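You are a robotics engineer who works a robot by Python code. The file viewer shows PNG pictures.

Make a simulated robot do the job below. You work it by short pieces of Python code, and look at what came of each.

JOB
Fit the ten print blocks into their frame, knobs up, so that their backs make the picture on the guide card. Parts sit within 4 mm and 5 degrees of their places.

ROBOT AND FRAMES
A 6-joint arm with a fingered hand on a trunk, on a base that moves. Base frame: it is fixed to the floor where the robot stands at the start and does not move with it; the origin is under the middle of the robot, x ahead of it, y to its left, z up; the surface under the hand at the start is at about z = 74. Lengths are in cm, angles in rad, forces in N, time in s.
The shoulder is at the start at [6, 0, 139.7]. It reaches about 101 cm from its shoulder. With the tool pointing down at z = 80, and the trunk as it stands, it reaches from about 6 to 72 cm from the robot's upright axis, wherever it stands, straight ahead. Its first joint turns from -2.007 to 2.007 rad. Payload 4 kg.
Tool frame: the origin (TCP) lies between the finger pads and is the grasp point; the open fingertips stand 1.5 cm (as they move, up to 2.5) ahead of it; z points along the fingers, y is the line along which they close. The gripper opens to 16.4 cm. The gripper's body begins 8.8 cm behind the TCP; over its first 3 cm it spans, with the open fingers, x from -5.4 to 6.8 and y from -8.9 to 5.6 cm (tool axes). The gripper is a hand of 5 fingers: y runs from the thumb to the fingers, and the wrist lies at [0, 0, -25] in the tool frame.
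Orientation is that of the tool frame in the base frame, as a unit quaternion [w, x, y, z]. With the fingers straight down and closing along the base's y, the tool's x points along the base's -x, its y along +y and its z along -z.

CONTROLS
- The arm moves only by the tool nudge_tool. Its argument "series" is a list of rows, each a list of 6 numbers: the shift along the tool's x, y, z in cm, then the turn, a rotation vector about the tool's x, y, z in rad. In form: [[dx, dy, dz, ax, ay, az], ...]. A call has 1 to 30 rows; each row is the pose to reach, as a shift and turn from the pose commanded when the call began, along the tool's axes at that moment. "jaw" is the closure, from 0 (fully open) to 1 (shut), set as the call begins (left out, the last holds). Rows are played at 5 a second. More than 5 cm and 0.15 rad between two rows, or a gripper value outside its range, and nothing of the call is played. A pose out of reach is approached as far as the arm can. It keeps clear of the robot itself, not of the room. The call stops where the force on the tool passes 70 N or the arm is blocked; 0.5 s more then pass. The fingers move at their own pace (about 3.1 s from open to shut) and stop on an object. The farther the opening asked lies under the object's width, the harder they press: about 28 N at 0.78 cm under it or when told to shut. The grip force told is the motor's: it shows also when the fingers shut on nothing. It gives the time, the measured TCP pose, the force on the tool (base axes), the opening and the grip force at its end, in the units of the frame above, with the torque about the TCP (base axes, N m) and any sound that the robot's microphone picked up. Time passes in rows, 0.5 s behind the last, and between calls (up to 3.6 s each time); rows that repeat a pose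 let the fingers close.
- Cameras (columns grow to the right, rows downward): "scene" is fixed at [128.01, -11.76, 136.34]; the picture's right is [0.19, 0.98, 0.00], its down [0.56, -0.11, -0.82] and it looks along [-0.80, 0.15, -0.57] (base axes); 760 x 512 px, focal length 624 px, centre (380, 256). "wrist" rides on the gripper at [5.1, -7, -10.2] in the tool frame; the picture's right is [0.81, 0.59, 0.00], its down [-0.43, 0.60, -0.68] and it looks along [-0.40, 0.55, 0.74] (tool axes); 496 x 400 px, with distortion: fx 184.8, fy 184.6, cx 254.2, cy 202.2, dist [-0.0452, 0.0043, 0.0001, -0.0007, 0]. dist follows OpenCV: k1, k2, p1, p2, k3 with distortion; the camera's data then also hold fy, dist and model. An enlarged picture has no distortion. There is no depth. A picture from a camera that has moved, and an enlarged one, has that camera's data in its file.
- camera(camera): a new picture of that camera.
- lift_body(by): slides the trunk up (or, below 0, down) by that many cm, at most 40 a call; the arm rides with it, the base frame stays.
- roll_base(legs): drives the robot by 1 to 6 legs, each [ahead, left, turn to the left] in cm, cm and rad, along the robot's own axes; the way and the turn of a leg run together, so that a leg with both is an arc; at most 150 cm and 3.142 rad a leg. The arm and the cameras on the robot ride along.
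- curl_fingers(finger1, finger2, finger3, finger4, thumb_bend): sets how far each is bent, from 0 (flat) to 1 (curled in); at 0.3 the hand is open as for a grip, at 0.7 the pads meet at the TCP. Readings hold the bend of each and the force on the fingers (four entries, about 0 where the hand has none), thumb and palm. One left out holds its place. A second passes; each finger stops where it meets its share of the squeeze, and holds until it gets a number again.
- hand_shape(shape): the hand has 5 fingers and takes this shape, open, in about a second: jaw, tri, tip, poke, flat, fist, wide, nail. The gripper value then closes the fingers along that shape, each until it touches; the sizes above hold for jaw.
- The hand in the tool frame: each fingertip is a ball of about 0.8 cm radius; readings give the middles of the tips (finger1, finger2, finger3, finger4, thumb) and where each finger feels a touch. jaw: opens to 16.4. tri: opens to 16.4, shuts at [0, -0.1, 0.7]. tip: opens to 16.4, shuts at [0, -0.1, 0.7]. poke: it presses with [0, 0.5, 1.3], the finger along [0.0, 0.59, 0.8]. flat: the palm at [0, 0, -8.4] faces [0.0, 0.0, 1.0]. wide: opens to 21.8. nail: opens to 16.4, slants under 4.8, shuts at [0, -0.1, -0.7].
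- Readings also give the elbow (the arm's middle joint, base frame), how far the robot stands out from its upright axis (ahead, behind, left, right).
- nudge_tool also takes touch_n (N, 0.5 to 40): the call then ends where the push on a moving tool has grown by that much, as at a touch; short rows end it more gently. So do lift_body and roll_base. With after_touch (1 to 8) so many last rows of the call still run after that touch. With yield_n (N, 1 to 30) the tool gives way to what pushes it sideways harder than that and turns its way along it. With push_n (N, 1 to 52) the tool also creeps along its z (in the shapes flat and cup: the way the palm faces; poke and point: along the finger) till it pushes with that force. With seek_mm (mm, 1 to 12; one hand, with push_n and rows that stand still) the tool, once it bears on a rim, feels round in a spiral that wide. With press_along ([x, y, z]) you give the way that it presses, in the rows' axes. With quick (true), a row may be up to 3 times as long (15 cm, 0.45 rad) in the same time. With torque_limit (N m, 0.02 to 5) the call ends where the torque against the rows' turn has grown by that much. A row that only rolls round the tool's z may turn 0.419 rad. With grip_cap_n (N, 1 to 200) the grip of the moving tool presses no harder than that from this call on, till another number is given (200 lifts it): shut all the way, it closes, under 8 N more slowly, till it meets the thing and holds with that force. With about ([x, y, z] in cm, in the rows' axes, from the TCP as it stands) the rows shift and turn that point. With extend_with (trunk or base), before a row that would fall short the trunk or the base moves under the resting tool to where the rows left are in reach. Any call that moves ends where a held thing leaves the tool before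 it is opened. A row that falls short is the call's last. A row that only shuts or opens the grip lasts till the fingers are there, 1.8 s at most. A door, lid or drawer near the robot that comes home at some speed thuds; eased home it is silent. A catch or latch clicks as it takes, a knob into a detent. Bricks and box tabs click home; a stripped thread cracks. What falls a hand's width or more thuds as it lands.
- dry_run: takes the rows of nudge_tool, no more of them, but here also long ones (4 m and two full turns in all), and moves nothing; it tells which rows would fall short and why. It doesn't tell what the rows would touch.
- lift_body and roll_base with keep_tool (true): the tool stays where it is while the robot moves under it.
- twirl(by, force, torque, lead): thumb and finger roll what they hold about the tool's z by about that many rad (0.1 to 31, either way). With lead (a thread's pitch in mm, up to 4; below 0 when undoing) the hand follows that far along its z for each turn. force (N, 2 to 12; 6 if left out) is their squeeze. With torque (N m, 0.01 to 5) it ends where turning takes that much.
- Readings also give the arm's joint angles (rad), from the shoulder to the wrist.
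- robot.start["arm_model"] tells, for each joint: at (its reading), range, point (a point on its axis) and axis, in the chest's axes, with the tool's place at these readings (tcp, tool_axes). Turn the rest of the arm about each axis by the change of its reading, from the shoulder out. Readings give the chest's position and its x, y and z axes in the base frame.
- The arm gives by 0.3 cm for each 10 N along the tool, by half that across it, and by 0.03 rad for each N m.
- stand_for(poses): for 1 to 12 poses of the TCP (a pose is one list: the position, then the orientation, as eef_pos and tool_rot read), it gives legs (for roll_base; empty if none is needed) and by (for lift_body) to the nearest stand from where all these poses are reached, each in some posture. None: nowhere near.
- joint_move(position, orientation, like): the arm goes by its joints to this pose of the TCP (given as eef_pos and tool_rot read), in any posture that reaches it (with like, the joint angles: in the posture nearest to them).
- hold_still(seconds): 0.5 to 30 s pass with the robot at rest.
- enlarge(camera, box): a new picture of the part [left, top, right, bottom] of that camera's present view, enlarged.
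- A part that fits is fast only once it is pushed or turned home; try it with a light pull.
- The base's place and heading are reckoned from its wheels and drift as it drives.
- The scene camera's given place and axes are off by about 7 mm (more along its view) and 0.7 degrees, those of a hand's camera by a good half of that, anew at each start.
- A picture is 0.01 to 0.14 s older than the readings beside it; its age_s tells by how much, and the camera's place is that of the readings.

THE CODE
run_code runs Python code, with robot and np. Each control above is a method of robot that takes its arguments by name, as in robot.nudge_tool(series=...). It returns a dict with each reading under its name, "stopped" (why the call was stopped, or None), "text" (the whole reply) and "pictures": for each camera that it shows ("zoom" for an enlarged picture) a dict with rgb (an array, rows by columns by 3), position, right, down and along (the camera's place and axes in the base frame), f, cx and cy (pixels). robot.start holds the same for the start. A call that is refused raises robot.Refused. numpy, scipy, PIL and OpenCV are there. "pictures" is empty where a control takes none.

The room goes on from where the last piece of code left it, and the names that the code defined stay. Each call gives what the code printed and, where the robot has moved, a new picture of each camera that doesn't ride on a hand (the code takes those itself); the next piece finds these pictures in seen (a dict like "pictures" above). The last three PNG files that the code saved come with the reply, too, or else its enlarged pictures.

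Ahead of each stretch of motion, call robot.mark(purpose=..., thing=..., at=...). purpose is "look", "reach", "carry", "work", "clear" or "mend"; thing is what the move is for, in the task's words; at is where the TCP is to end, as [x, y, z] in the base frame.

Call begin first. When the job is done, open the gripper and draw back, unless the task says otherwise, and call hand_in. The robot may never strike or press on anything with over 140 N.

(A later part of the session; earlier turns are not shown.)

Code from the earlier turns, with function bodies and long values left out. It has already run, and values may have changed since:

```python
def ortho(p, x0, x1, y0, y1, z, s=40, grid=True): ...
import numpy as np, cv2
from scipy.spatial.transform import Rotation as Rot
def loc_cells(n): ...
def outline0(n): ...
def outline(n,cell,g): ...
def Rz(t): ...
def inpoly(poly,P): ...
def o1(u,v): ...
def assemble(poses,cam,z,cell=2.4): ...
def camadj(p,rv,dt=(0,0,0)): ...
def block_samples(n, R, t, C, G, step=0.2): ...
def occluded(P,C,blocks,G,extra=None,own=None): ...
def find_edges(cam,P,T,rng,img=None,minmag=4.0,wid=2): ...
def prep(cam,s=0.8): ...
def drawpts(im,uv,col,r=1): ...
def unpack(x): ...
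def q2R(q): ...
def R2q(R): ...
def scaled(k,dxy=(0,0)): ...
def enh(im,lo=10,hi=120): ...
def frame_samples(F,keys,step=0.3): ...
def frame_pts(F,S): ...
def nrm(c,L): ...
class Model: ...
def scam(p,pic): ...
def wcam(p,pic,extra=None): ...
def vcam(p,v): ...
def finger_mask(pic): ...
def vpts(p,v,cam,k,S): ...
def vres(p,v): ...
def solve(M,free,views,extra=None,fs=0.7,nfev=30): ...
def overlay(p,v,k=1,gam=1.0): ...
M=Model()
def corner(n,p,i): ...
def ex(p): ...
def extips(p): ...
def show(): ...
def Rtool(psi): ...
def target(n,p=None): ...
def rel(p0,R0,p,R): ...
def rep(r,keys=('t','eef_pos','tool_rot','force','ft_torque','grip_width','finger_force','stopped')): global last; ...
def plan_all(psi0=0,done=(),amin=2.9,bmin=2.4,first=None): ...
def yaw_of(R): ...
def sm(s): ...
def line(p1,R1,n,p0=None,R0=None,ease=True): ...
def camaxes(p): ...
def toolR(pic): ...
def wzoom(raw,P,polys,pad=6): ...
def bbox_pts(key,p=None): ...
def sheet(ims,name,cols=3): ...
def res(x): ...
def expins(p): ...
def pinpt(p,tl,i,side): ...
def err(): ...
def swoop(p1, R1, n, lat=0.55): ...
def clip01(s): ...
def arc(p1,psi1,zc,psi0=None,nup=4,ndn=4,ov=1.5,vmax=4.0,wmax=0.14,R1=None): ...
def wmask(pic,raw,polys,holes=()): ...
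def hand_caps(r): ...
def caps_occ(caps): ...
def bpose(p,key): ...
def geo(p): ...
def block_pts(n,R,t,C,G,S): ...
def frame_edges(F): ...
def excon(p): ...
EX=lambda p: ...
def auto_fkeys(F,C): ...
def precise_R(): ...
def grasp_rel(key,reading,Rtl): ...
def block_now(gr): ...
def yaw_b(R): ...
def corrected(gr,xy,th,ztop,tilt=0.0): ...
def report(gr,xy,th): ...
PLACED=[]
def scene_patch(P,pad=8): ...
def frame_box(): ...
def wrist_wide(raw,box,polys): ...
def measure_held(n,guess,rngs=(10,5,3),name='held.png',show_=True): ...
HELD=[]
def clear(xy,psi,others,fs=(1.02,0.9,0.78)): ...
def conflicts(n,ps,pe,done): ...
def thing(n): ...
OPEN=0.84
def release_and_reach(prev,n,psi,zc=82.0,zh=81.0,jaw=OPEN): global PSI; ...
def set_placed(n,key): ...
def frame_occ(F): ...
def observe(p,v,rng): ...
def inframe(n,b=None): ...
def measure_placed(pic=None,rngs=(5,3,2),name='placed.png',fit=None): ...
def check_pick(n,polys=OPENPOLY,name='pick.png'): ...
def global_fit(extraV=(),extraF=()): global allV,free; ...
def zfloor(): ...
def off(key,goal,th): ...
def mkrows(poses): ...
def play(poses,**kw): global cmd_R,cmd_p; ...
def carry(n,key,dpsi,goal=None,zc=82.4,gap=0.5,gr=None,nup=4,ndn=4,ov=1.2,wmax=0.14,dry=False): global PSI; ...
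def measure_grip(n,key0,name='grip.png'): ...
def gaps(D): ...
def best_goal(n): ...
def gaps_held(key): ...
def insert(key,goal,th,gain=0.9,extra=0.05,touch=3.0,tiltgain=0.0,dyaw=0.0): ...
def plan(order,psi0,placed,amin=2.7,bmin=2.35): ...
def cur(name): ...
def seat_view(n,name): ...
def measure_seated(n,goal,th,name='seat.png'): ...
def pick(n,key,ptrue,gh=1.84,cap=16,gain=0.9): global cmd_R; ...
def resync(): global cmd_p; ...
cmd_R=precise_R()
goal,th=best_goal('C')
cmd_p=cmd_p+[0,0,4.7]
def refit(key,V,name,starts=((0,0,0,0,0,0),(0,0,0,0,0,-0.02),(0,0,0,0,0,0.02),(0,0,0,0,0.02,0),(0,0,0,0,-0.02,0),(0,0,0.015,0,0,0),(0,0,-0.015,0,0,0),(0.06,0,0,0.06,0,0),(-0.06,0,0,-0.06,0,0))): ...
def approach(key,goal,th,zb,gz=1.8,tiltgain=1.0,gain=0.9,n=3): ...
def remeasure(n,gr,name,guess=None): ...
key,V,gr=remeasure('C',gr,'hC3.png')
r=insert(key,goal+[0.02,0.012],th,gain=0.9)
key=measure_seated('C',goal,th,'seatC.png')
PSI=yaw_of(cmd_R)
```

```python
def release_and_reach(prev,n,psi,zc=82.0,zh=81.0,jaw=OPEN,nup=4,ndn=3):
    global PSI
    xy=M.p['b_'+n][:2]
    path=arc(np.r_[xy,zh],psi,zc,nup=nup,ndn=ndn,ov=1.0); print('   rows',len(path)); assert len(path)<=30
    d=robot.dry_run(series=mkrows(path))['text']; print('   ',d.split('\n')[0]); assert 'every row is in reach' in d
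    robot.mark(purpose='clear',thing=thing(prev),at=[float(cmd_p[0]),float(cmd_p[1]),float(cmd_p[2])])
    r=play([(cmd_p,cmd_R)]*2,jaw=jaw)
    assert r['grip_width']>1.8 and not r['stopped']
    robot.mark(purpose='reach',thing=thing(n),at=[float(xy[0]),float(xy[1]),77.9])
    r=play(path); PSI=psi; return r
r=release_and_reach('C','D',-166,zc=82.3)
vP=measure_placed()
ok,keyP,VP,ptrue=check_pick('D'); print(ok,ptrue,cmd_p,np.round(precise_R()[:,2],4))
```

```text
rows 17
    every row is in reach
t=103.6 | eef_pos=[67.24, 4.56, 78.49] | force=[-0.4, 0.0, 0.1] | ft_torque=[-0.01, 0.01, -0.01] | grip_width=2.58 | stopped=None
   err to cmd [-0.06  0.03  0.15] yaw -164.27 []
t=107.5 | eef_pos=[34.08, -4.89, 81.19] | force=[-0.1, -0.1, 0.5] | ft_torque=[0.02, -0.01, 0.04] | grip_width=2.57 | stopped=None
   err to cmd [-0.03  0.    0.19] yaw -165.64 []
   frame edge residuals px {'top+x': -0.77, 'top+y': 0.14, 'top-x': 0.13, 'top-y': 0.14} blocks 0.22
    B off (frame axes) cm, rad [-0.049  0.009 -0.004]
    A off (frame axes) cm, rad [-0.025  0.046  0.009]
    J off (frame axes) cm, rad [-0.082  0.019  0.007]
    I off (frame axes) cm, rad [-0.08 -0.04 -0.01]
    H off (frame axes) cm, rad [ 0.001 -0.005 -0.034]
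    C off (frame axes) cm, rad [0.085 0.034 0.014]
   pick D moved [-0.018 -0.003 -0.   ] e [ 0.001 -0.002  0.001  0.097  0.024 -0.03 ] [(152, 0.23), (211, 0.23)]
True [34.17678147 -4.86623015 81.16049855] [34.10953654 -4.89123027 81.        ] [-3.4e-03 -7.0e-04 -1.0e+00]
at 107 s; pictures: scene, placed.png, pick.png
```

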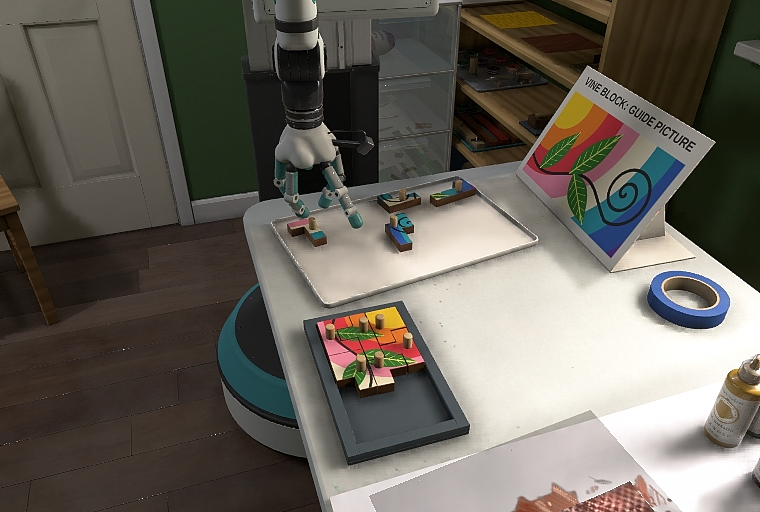

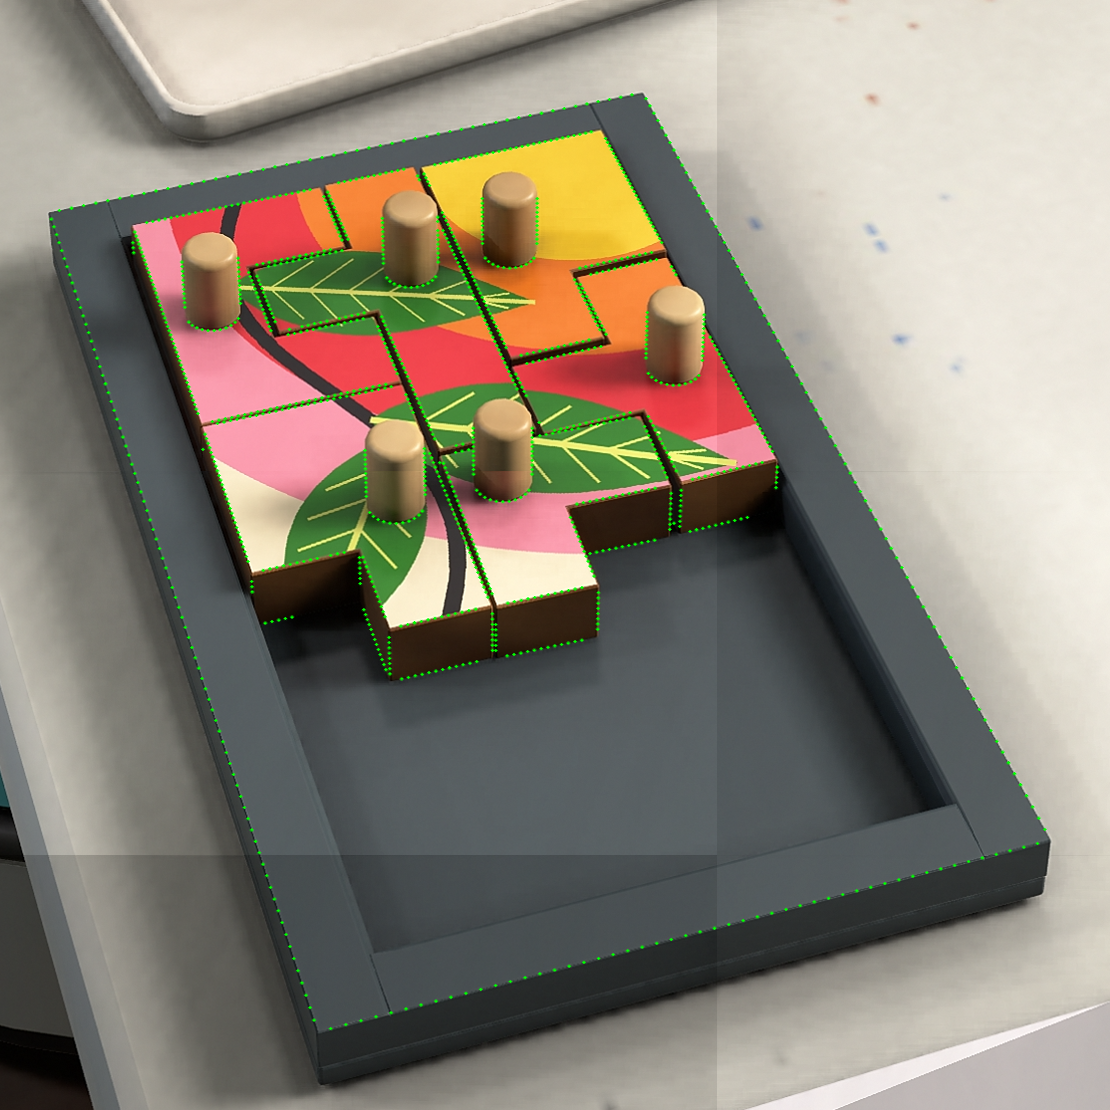

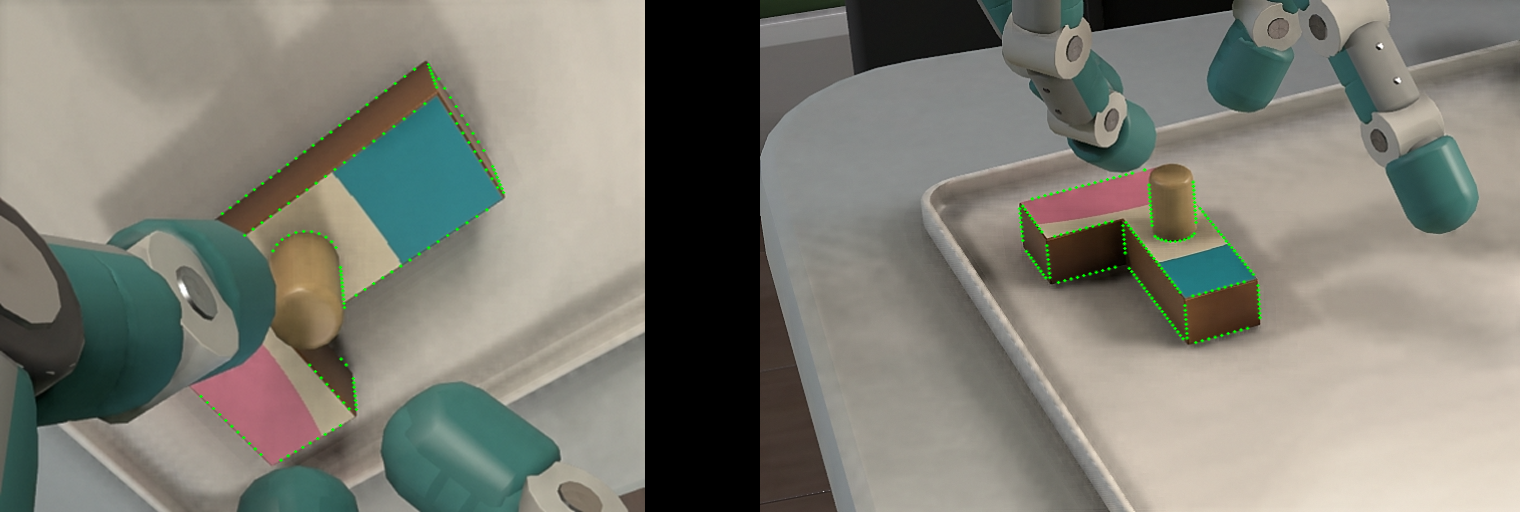

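```python
gr=pick('D',keyP,ptrue,gh=1.76)
goal,th=best_goal('D')
r=carry('D',keyP,-10,goal=goal,gr=gr,gap=0.6,zc=82.6)
key,V,gr=remeasure('D',gr,'hD.png')
```

```text
t=109.7 | eef_pos=[34.07, -4.85, 77.89] | force=[0.7, -0.2, 0.1] | ft_torque=[-0.01, 0.03, -0.01] | grip_width=2.57 | stopped=None
   err to cmd [-0.01  0.05  0.25] yaw -166.22 []
t=111.4 | eef_pos=[34.07, -4.85, 77.89] | force=[-0.5, 0.4, 0.4] | ft_torque=[-0.01, 0.02, -0.01] | grip_width=0.84 | stopped=None
   err to cmd [-0.01  0.05  0.25] yaw -166.22 []
    [0.16, 0.67, 0.68, 0.17, 0.68] [0.0, 6.0, 7.5, 0.0, 10.7, 0.1] aim [34.14 -4.88 77.78]
   grip [ 0.106  0.027 -0.004  0.059  0.006 -0.019] e [ 0.004 -0.022 -0.011] [(106, 0.18), (174, 0.17)]
   in hand [0.18 0.13 1.64]
   goal offset [ 0.075  0.01  -0.002] least gap 0.05 least of rest 0.044
   rows 19 psi -175.5
    every row is in reach
t=115.5 | eef_pos=[74.02, 5.64, 80.37] | force=[0.2, -0.2, -0.6] | ft_torque=[-0.01, 0.0, 0.03] | grip_width=0.84 | stopped=None
   err to cmd [-0.07  0.14  0.13] yaw -175.41 []
    [0.21, 0.68, 0.69, 0.27, 0.68] [0.1, 8.8, 9.0, 0.0, 14.2, 0.0] [9.64, -3.03, 0.16] [-8.86, -2.89, 0.63]
   held Dh29 [ 7.4302e+01  5.6100e+00  1.1200e-01  7.8802e+01  9.0000e-03 -4.2000e-02] sd [0.022 0.01  0.004 0.027 0.007 0.007] e [ 0.002 -0.001  0.     0.002  0.062 -0.031] [(102, 0.27), (292, 0.23), (151, 0.18)]
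   refit [ 7.4300e+01  5.6110e+00  1.1100e-01  7.8797e+01  8.0000e-03 -4.6000e-02] [182, 182, 183, 183, 183, 183] [(104, 0.23), (292, 0.24), (149, 0.13)]
   off (frame axes) [0.103 0.227] yaw 0.0005 bottom over floor [2.22 2.57] tilt [-0.046 -0.008]
   gaps under the block {'C': 0.194, 'wall': -0.144, 'H': 0.173}
at 115 s; pictures: scene, grip.png, hD.png
```

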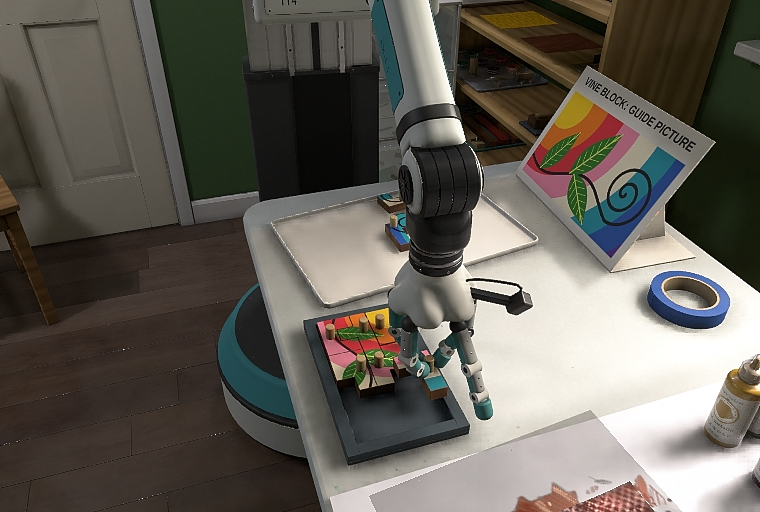

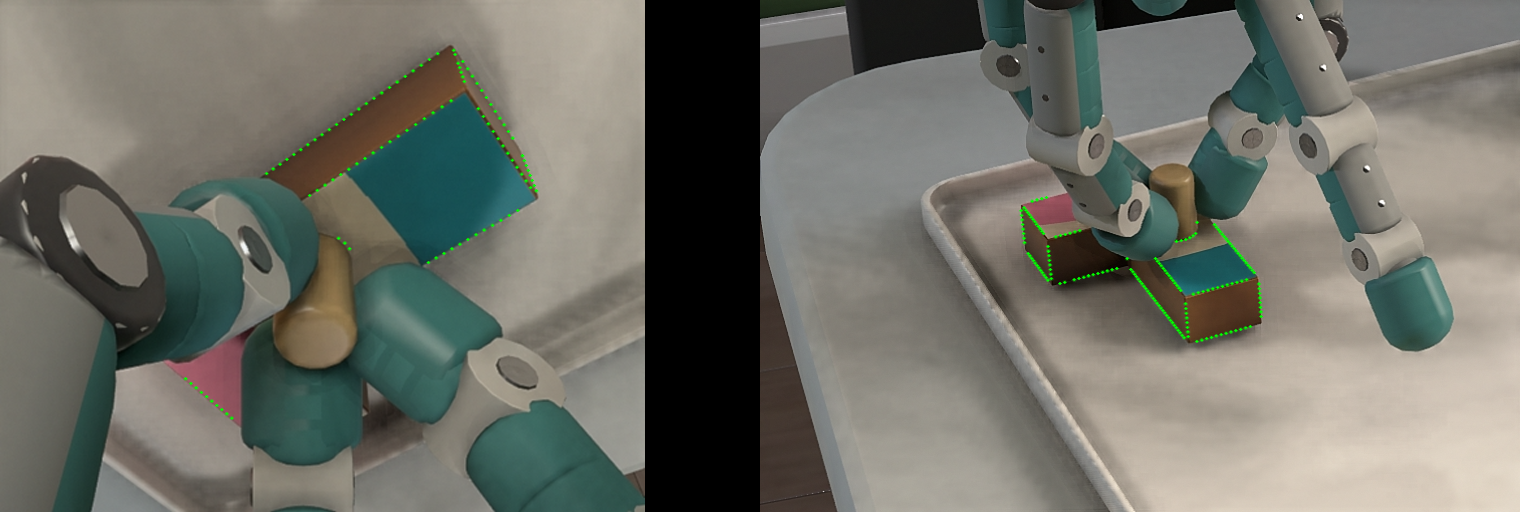

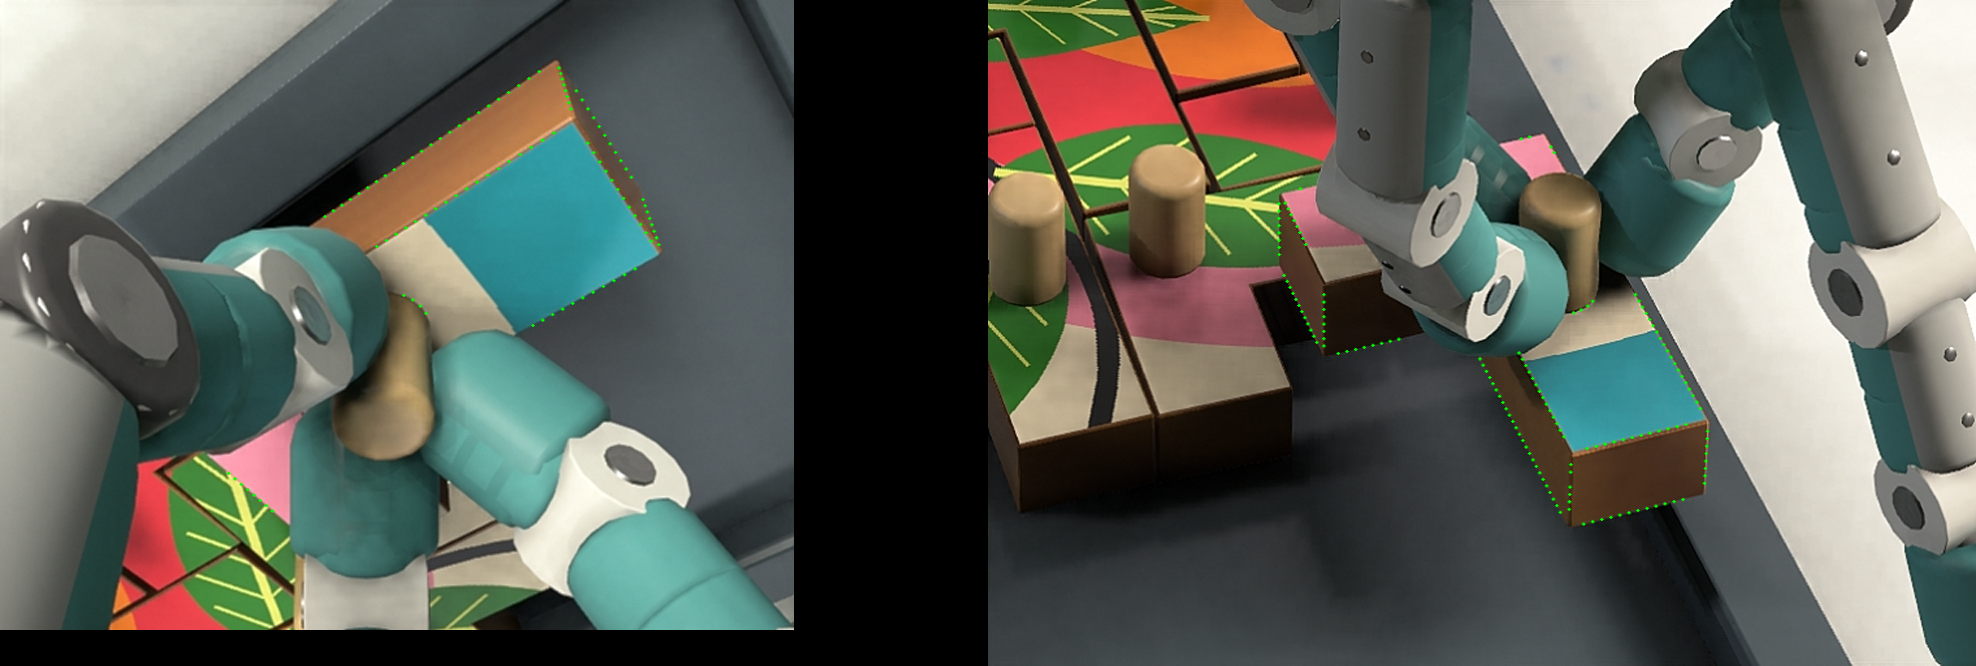

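```python
goal=goal+Rz(th)[:2,:2]@[0.02,0.0]
r=approach(key,goal,th,1.6+0.25,gz=gr[1][2])
key,V,gr=remeasure('D',gr,'hD2.png')
```

```text
correction [ 0.077 -0.189 -0.543] -0.0005
t=116.6 | eef_pos=[74.18, 5.42, 79.77] | force=[0.0, 0.6, -0.1] | ft_torque=[-0.02, 0.05, -0.03] | grip_width=0.84 | stopped=None
   err to cmd [0.01 0.11 0.07] yaw -175.3 []
   held Dh30 [7.4206e+01 5.4040e+00 1.1200e-01 7.8170e+01 3.0000e-03 4.0000e-03] sd [0.025 0.01  0.003 0.029 0.007 0.006] e [-0.001 -0.001  0.001  0.044 -0.071  0.033] [(101, 0.22), (285, 0.24), (145, 0.18)]
   refit [7.4199e+01 5.4050e+00 1.1200e-01 7.8164e+01 3.0000e-03 4.0000e-03] [175, 175, 175, 175, 175, 175] [(103, 0.2), (285, 0.25), (144, 0.17)]
   off (frame axes) [-0.101  0.034] yaw 0.0016 bottom over floor [1.75 1.78] tilt [ 0.004 -0.003]
   gaps under the block {'C': -0.009, 'wall': 0.052, 'H': -0.03}
at 117 s; pictures: scene, hD2.png
```

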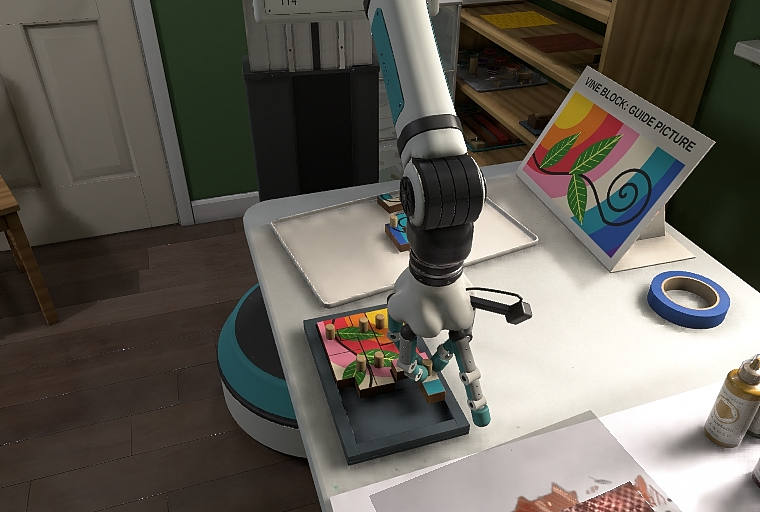

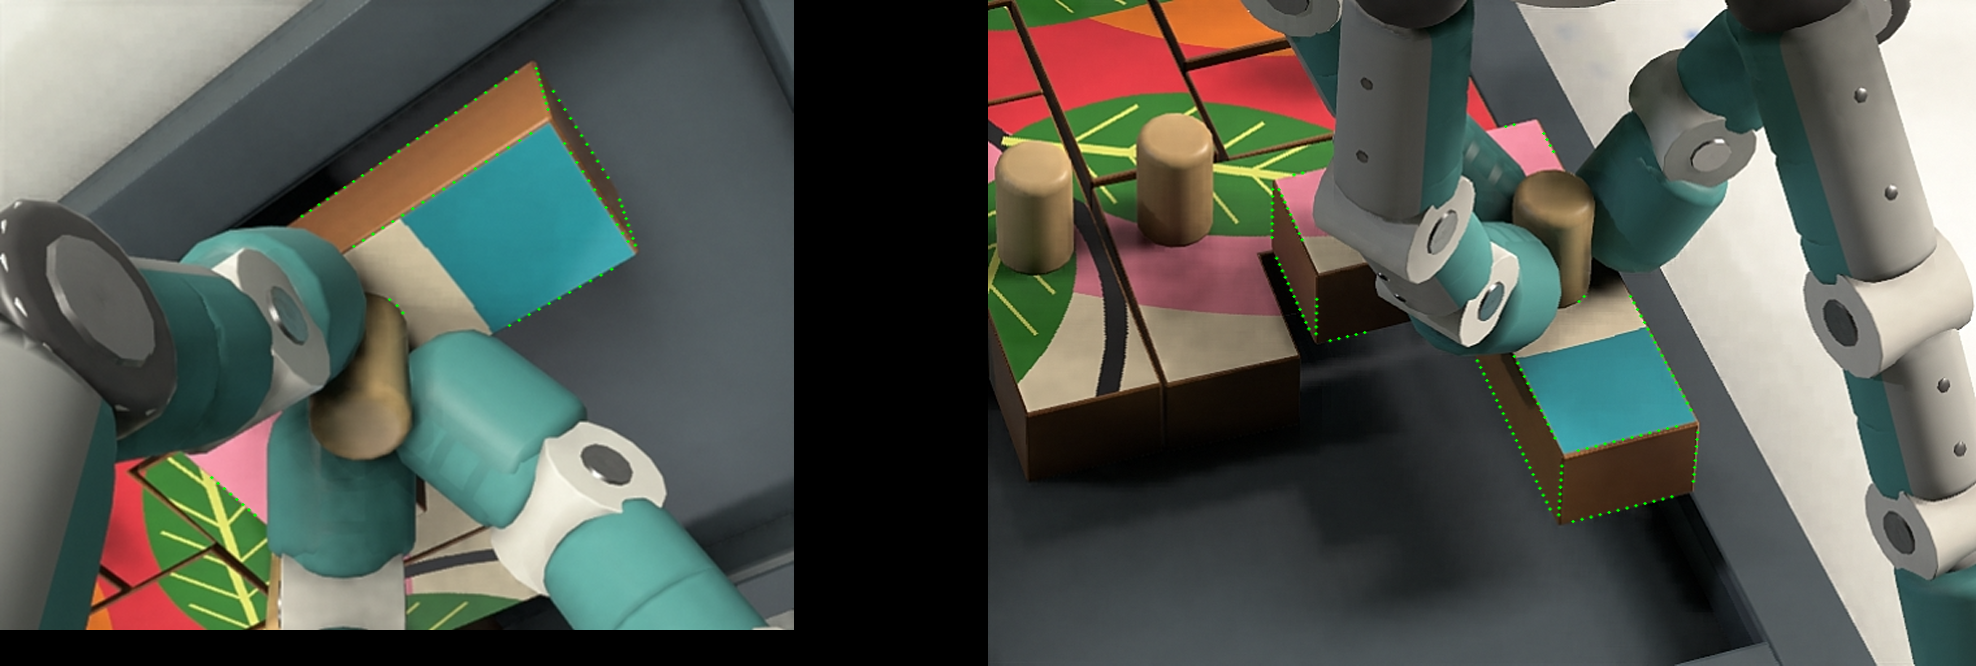

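```python
def insert(key,goal,th,gain=0.9,extra=0.03,touch=3.0,tiltgain=0.0,dyaw=0.0,slide=(0,0),gz=1.75):
    Rb,tb=bpose(M.p,key); mid=tb-Rb[:,2]*1.4
    dth=(th-yaw_b(Rb)+np.pi)%(2*np.pi)-np.pi+dyaw; D=Rz(dth)
    if tiltgain: D=Rot.from_rotvec(tiltgain*np.cross(Rb[:,2],[0,0,1])).as_matrix()@D
    pm=tb+Rb[:,2]*gz; d=np.r_[gain*(goal-mid[:2]),0]+D@(pm-mid)-(pm-mid)
    h0=tb[2]-1.6-zfloor(); dz=h0+extra; R1=D@cmd_R; p0=cmd_p.copy(); sl=Rz(M.p['F'][2])@np.r_[slide,0]
    print('   correction',np.round(d,3),round(dth,4),'down',round(dz,2))
    zs=[0.02,0.14]; n=max(int(np.ceil((dz-0.14)/0.36)),2); zs+=list(np.linspace(0.14,dz,n+1)[1:])
    return play([(p0+d-np.array([0,0,z_])+sl*clip01((1.0-(h0-z_))/0.7),R1) for z_ in zs],touch_n=touch)
r=insert(key,goal,th,gain=1.0,slide=(-0.16,0)); print(r['finger forces'],r['bend'])
goal2=goal+Rz(th)[:2,:2]@[-0.14,0]
key=measure_seated('D',goal2,th,'seatD.png')
```

```text
correction [ 0.105 -0.024  0.   ] -0.0016 down 1.79
t=118.4 | eef_pos=[74.06, 5.27, 78.03] | force=[0.3, -0.2, 0.2] | ft_torque=[0.03, -0.01, -0.01] | grip_width=0.84 | stopped=None
   err to cmd [-0.05  0.    0.12] yaw -175.3 []
[0.0, 9.4, 9.0, 0.0, 14.2, 0.0] [0.21, 0.68, 0.69, 0.27, 0.68]
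   seated [(75, 0.18), (293, 0.28), (111, 0.15)]
   off (frame axes) [ 0.043 -0.025] yaw 0.0147 bottom over floor [0.05 0.08] tilt [ 0.003 -0.004]
   gaps under the block {'C': 0.011, 'wall': 0.069, 'H': -0.009}
at 118 s; pictures: scene, seatD.png
```

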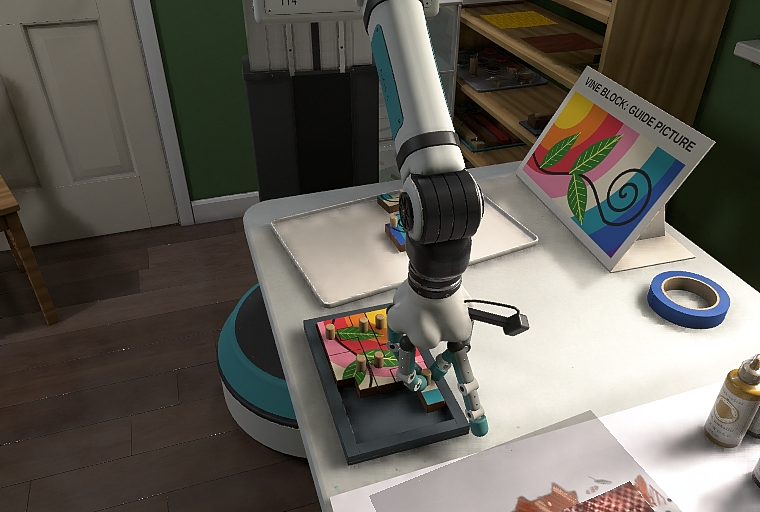

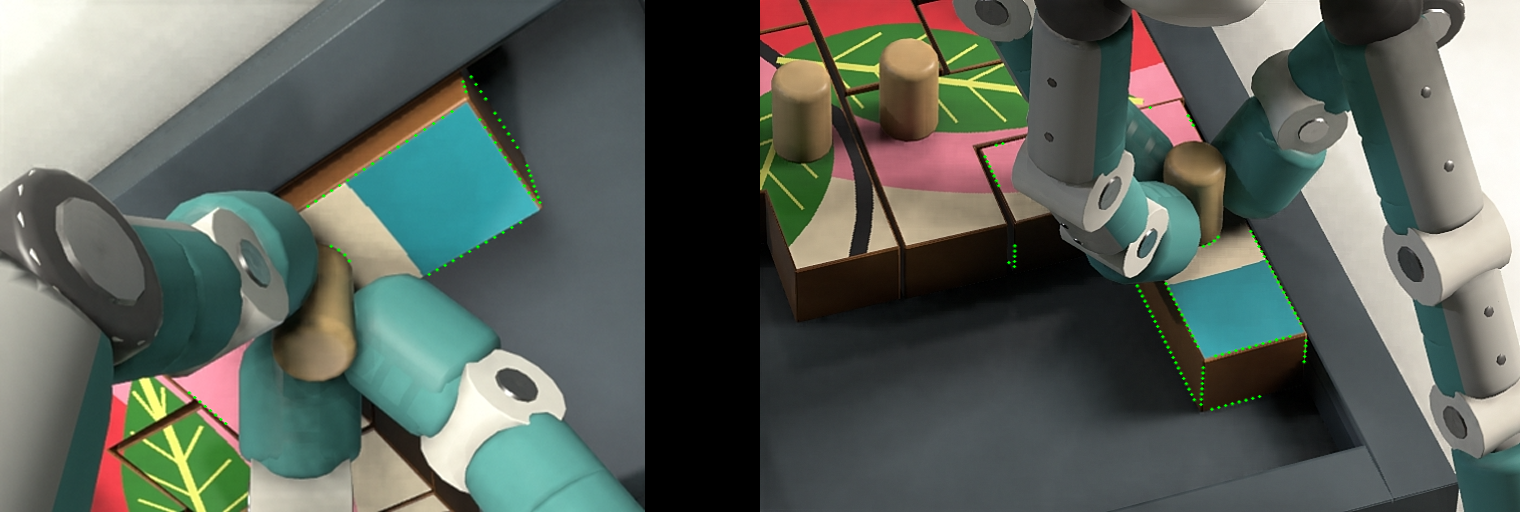

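```python
set_placed('D',key); PSI=yaw_of(cmd_R)
for ps in range(-175,-105,5): print(ps,ps+168,[c for c in conflicts('F',ps,ps+168.3,PLACED) if c[1] in PLACED or c[0]=='tray'],np.round(clear(target('F'),ps+168.3,[target(m) for m in PLACED]),1))
r=release_and_reach('D','F',-142,zc=82.1)
vP=measure_placed()
ok,keyP,VP,ptrue=check_pick('F'); print(ok,ptrue,cmd_p,np.round(precise_R()[:,2],4))
```

```text
-175 -7 [('frame', 'J', 1.0, 11.3)] [1. 3.]
-170 -2 [('frame', 'B', 2.8, 12.0), ('frame', 'J', 2.0, 11.2)] [2.  3.1]
-165 3 [('frame', 'B', 1.9, 12.2)] [1.9 3.2]
-160 8 [('frame', 'B', 1.2, 12.4)] [1.2 3.3]
-155 13 [('frame', 'B', 1.3, 12.3)] [1.3 3.1]
-150 18 [('frame', 'B', 2.0, 12.1)] [2. 3.]
-145 23 [] [3.  2.9]
-140 28 [] [4.  2.8]
-135 33 [] [4.3 2.7]
-130 38 [] [4.6 2.7]
-125 43 [] [5.  2.7]
-120 48 [] [5.4 2.7]
-115 53 [] [5.9 2.7]
-110 58 [('tray', 'G', 1.9, 10.9)] [6.3 2.7]
   rows 20
    every row is in reach
t=120.1 | eef_pos=[74.05, 5.26, 78.02] | force=[0.6, 0.7, -0.6] | ft_torque=[0.0, 0.0, -0.02] | grip_width=2.59 | stopped=None
   err to cmd [-0.06 -0.01  0.11] yaw -175.3 []
t=124.4 | eef_pos=[27.21, 13.07, 80.92] | force=[-0.4, -0.1, 0.2] | ft_torque=[0.0, 0.01, 0.0] | grip_width=2.58 | stopped=None
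   err to cmd [ 0.06  0.04 -0.08] yaw -141.97 []
   frame edge residuals px {'top+x': -1.12, 'top+y': 0.11, 'top-x': 0.11, 'top-y': 0.14} blocks 0.23
    B off (frame axes) cm, rad [-0.052  0.009 -0.004]
    A off (frame axes) cm, rad [-0.026  0.047  0.009]
    J off (frame axes) cm, rad [-0.084  0.02   0.006]
    I off (frame axes) cm, rad [-0.082 -0.041 -0.01 ]
    H off (frame axes) cm, rad [-0.012 -0.024 -0.012]
    C off (frame axes) cm, rad [0.025 0.025 0.013]
    D off (frame axes) cm, rad [ 0.001 -0.027  0.01 ]
   pick F moved [-0.014  0.003  0.002] e [ 0.001 -0.001  0.001  0.076  0.069 -0.024] [(120, 0.3), (204, 0.17)]
True [27.28578399 13.13884406 80.89608061] [27.1490072  13.03307354 81.        ] [ 0.003  -0.0038 -1.    ]
at 124 s; pictures: scene, placed.png, pick.png
```

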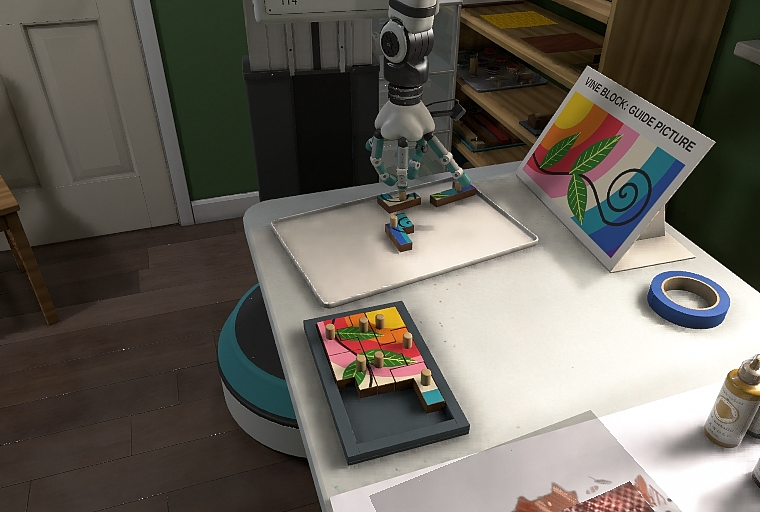

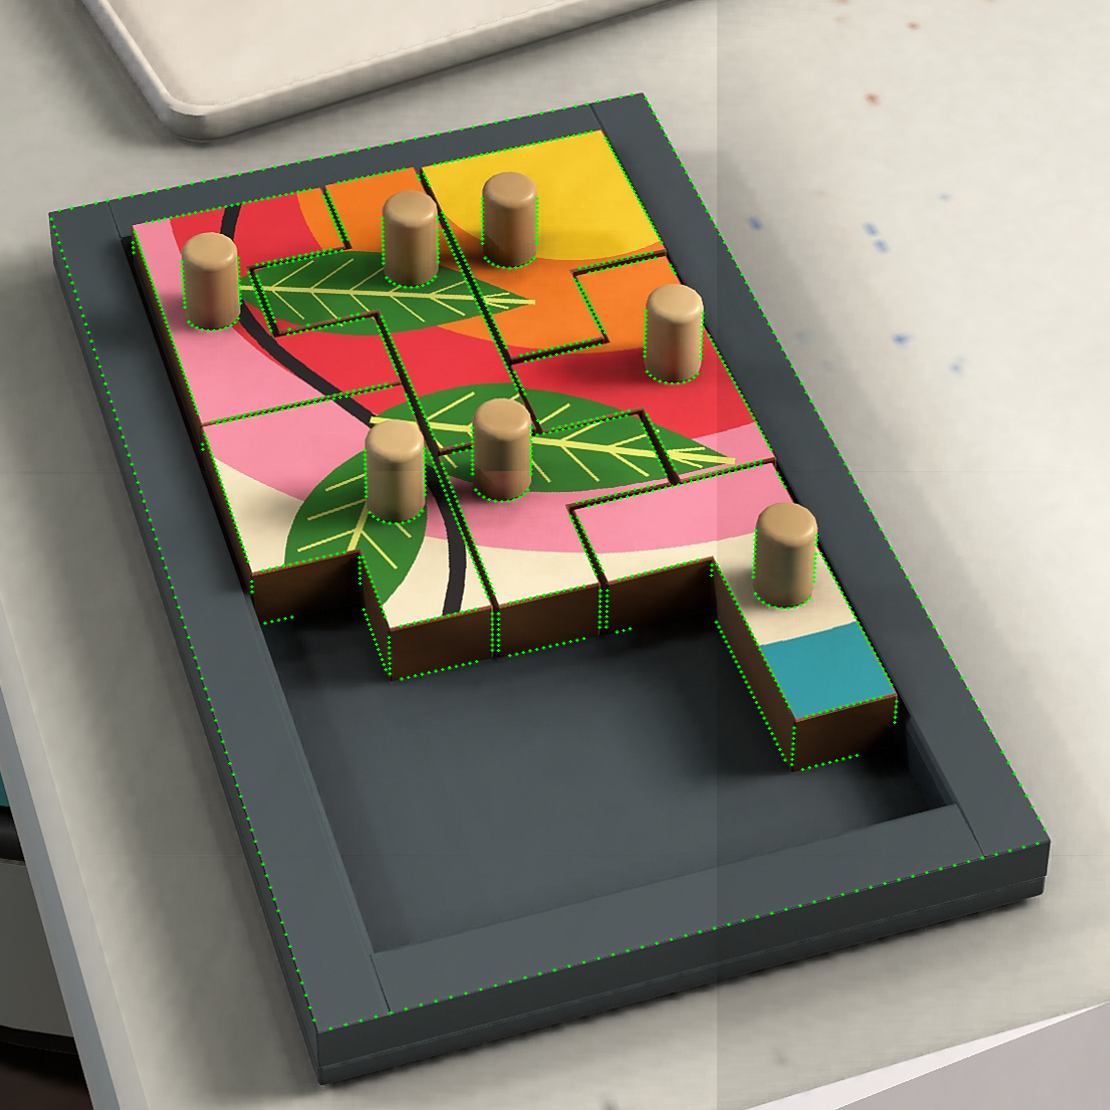

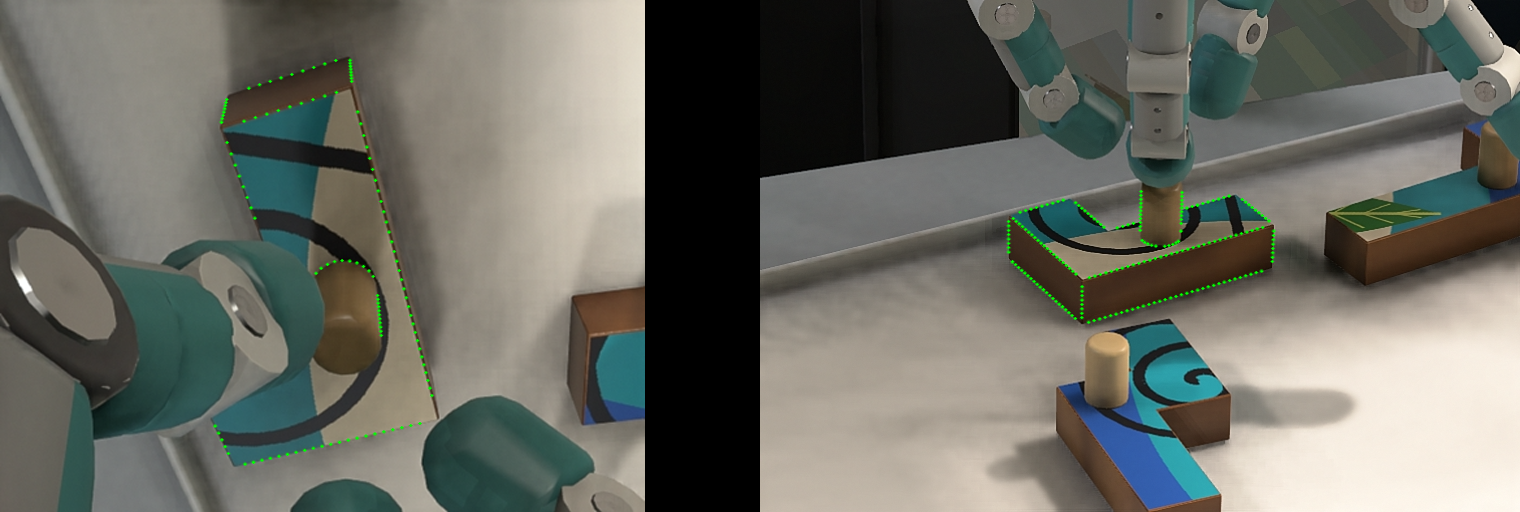

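```python
gr=pick('F',keyP,ptrue,gh=1.82)
goal,th=best_goal('F')
r=carry('F',keyP,168,goal=goal,gr=gr,gap=0.65,zc=82.5,nup=4,ndn=3,wmax=0.145)
key,V,gr=remeasure('F',gr,'hF.png')
```

```text
t=126.3 | eef_pos=[27.06, 12.96, 77.93] | force=[0.9, 0.3, 0.6] | ft_torque=[0.0, 0.01, -0.01] | grip_width=2.58 | stopped=None
   err to cmd [ 0.01 -0.01 -0.01] yaw -141.97 []
t=128.2 | eef_pos=[27.13, 12.97, 78.04] | force=[0.4, 0.9, 0.1] | ft_torque=[0.04, 0.02, 0.0] | grip_width=0.81 | stopped=None
   err to cmd [ 0.08 -0.    0.1 ] yaw -141.97 []
    [0.19, 0.68, 0.68, 0.19, 0.68] [0.1, 10.3, 9.0, 0.1, 15.4, 0.0] aim [27.17 13.07 77.84]
   grip [-0.008 -0.043 -0.053  0.091  0.009 -0.003] e [ 0.002  0.006 -0.012] [(88, 0.21), (186, 0.16)]
   in hand [-0.02  0.09  1.83]
   goal offset [ 0.008 -0.021 -0.002] least gap 0.072 least of rest 0.057
   rows 29 psi 29.1
    every row is in reach
t=134.4 | eef_pos=[74.74, 0.48, 80.39] | force=[-0.1, -0.4, 0.5] | ft_torque=[0.0, -0.01, 0.01] | grip_width=0.81 | stopped=None
   err to cmd [-0.04 -0.01 -0.09] yaw 28.85 []
    [0.27, 0.68, 0.68, 0.28, 0.68] [0.0, 10.6, 9.1, 0.1, 14.6, 0.1] [8.87, -2.84, 0.47] [-8.93, -2.88, 0.55]
   held Fh34 [ 7.4626e+01  6.5700e-01  1.0200e-01  7.8569e+01 -7.0000e-03 -9.0000e-03] sd [0.024 0.012 0.006 0.029 0.007 0.011] e [-0.001  0.    -0.    -0.    -0.072  0.069] [(84, 0.27), (386, 0.27), (104, 0.25)]
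   refit [ 7.4624e+01  6.5900e-01  1.0400e-01  7.8565e+01 -1.0000e-02 -1.3000e-02] [124, 126, 126, 124, 126, 124] [(80, 0.21), (386, 0.3), (106, 0.17)]
   off (frame axes) [-0.106  0.083] yaw -0.0069 bottom over floor [2.11 2.22] tilt [-0.013  0.01 ]
   gaps under the block {'D': -0.02, 'H': 0.015, 'I': 0.066}
at 134 s; pictures: scene, grip.png, hF.png
```

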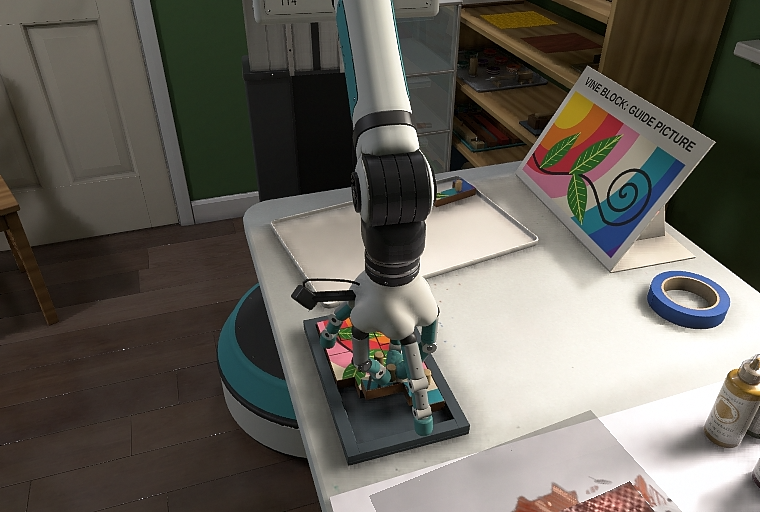

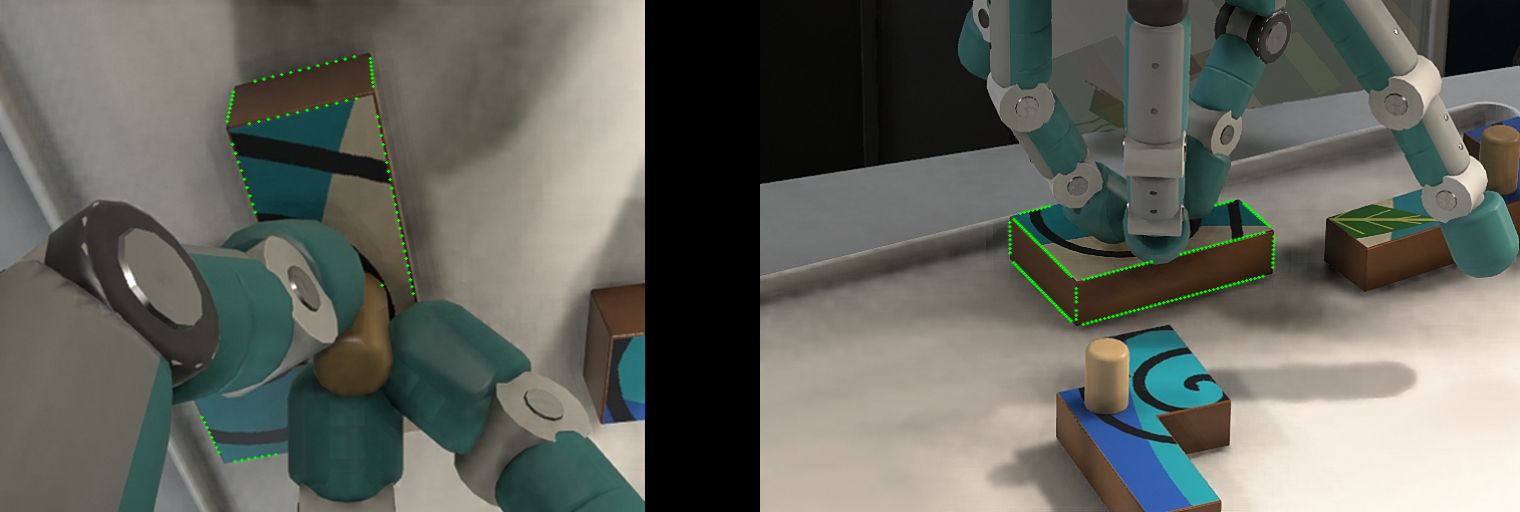

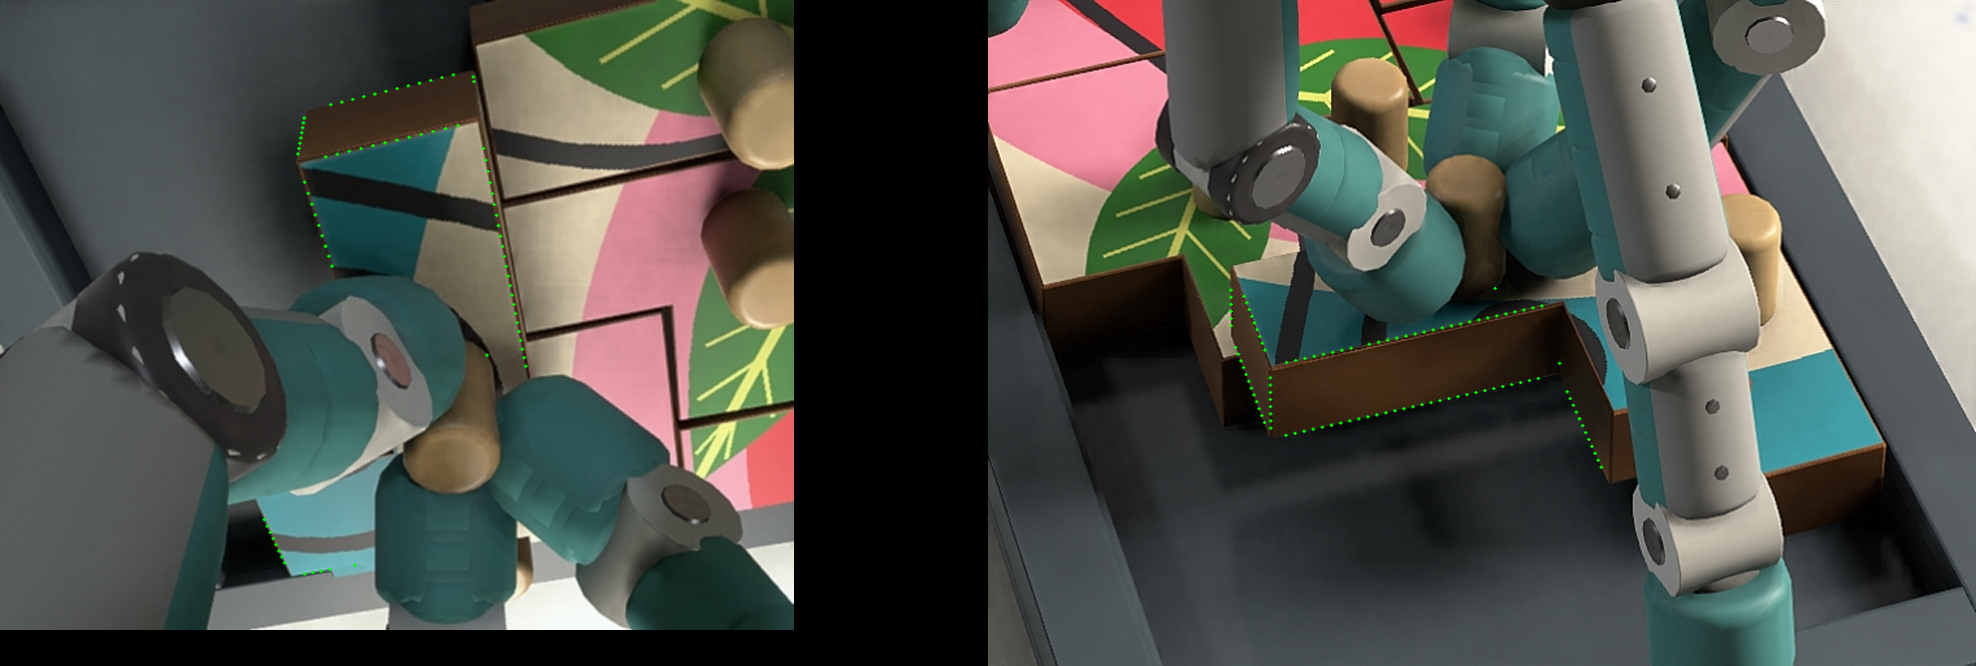

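```python
Rf=Rz(M.p['F'][2])[:2,:2]
r=insert(key,goal+Rf@[0.05,-0.04],th,gain=1.0,tiltgain=0.8,slide=(-0.10,0.07),gz=gr[1][2]); print(r['finger forces'],r['bend'])
goal2=goal+Rf@[-0.04,0.03]
key=measure_seated('F',goal2,th,'seatF.png'); print(inframe('F',M.p['b_'+key][:3]))
```

```text
correction [ 0.199 -0.129  0.   ] 0.0069 down 2.19
t=136.6 | eef_pos=[74.86, 0.56, 78.28] | force=[0.2, -0.4, -0.8] | ft_torque=[0.0, -0.04, 0.0] | grip_width=0.81 | stopped=None
   err to cmd [-0.01  0.14 -0.01] yaw 29.29 []
[0.0, 10.6, 9.0, 0.0, 14.6, 0.0] [0.27, 0.68, 0.68, 0.28, 0.68]
   seated [(83, 0.27), (322, 0.3), (93, 0.27)]
   off (frame axes) [ 0.089 -0.009] yaw 0.0022 bottom over floor [0.08 0.09] tilt [-0.     0.001]
   gaps under the block {'D': 0.062, 'H': 0.154, 'I': 0.228}
[0.05688687 0.00220072 0.00050798]
at 137 s; pictures: scene, seatF.png
```

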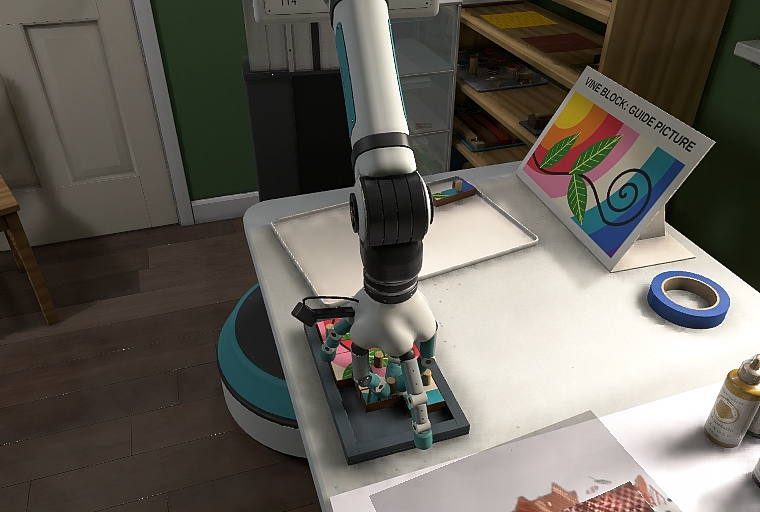

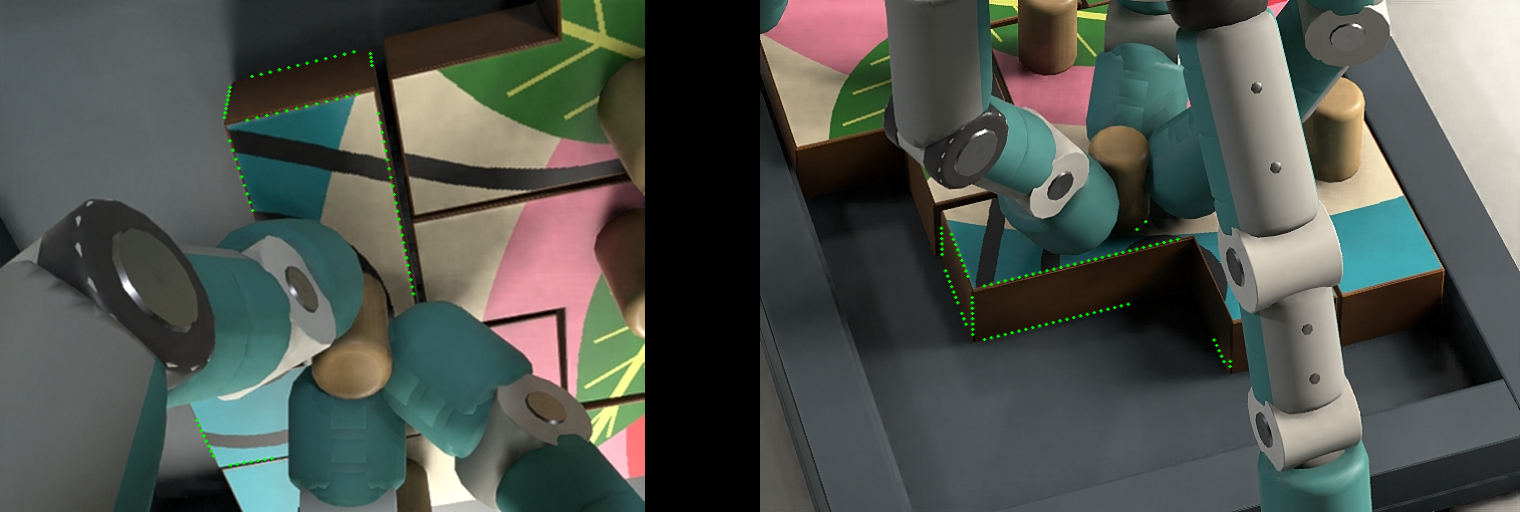

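```python
d=np.r_[Rf@[-0.11,0.01],-0.08]
r=play([(cmd_p+d*[0.7,0.7,0.3],cmd_R),(cmd_p+d,cmd_R)],touch_n=3)
key=measure_seated('F',goal2,th,'seatF.png'); print(inframe('F',M.p['b_'+key][:3]))
```

```text
t=137.2 | eef_pos=[74.73, 0.46, 78.29] | force=[0.9, -0.1, -0.1] | ft_torque=[0.02, 0.02, -0.01] | grip_width=0.81 | stopped=None
   err to cmd [-0.03  0.04  0.08] yaw 29.29 []
   seated [(80, 0.24), (335, 0.27), (91, 0.29)]
   off (frame axes) [-0.032 -0.012] yaw 0.0014 bottom over floor [0.01 0.04] tilt [-0.004  0.002]
   gaps under the block {'D': -0.0, 'H': 0.036, 'I': 0.107}
[-6.79107759e-02 -4.66447019e-06 -2.70896100e-04]
at 137 s; pictures: scene, seatF.png
```

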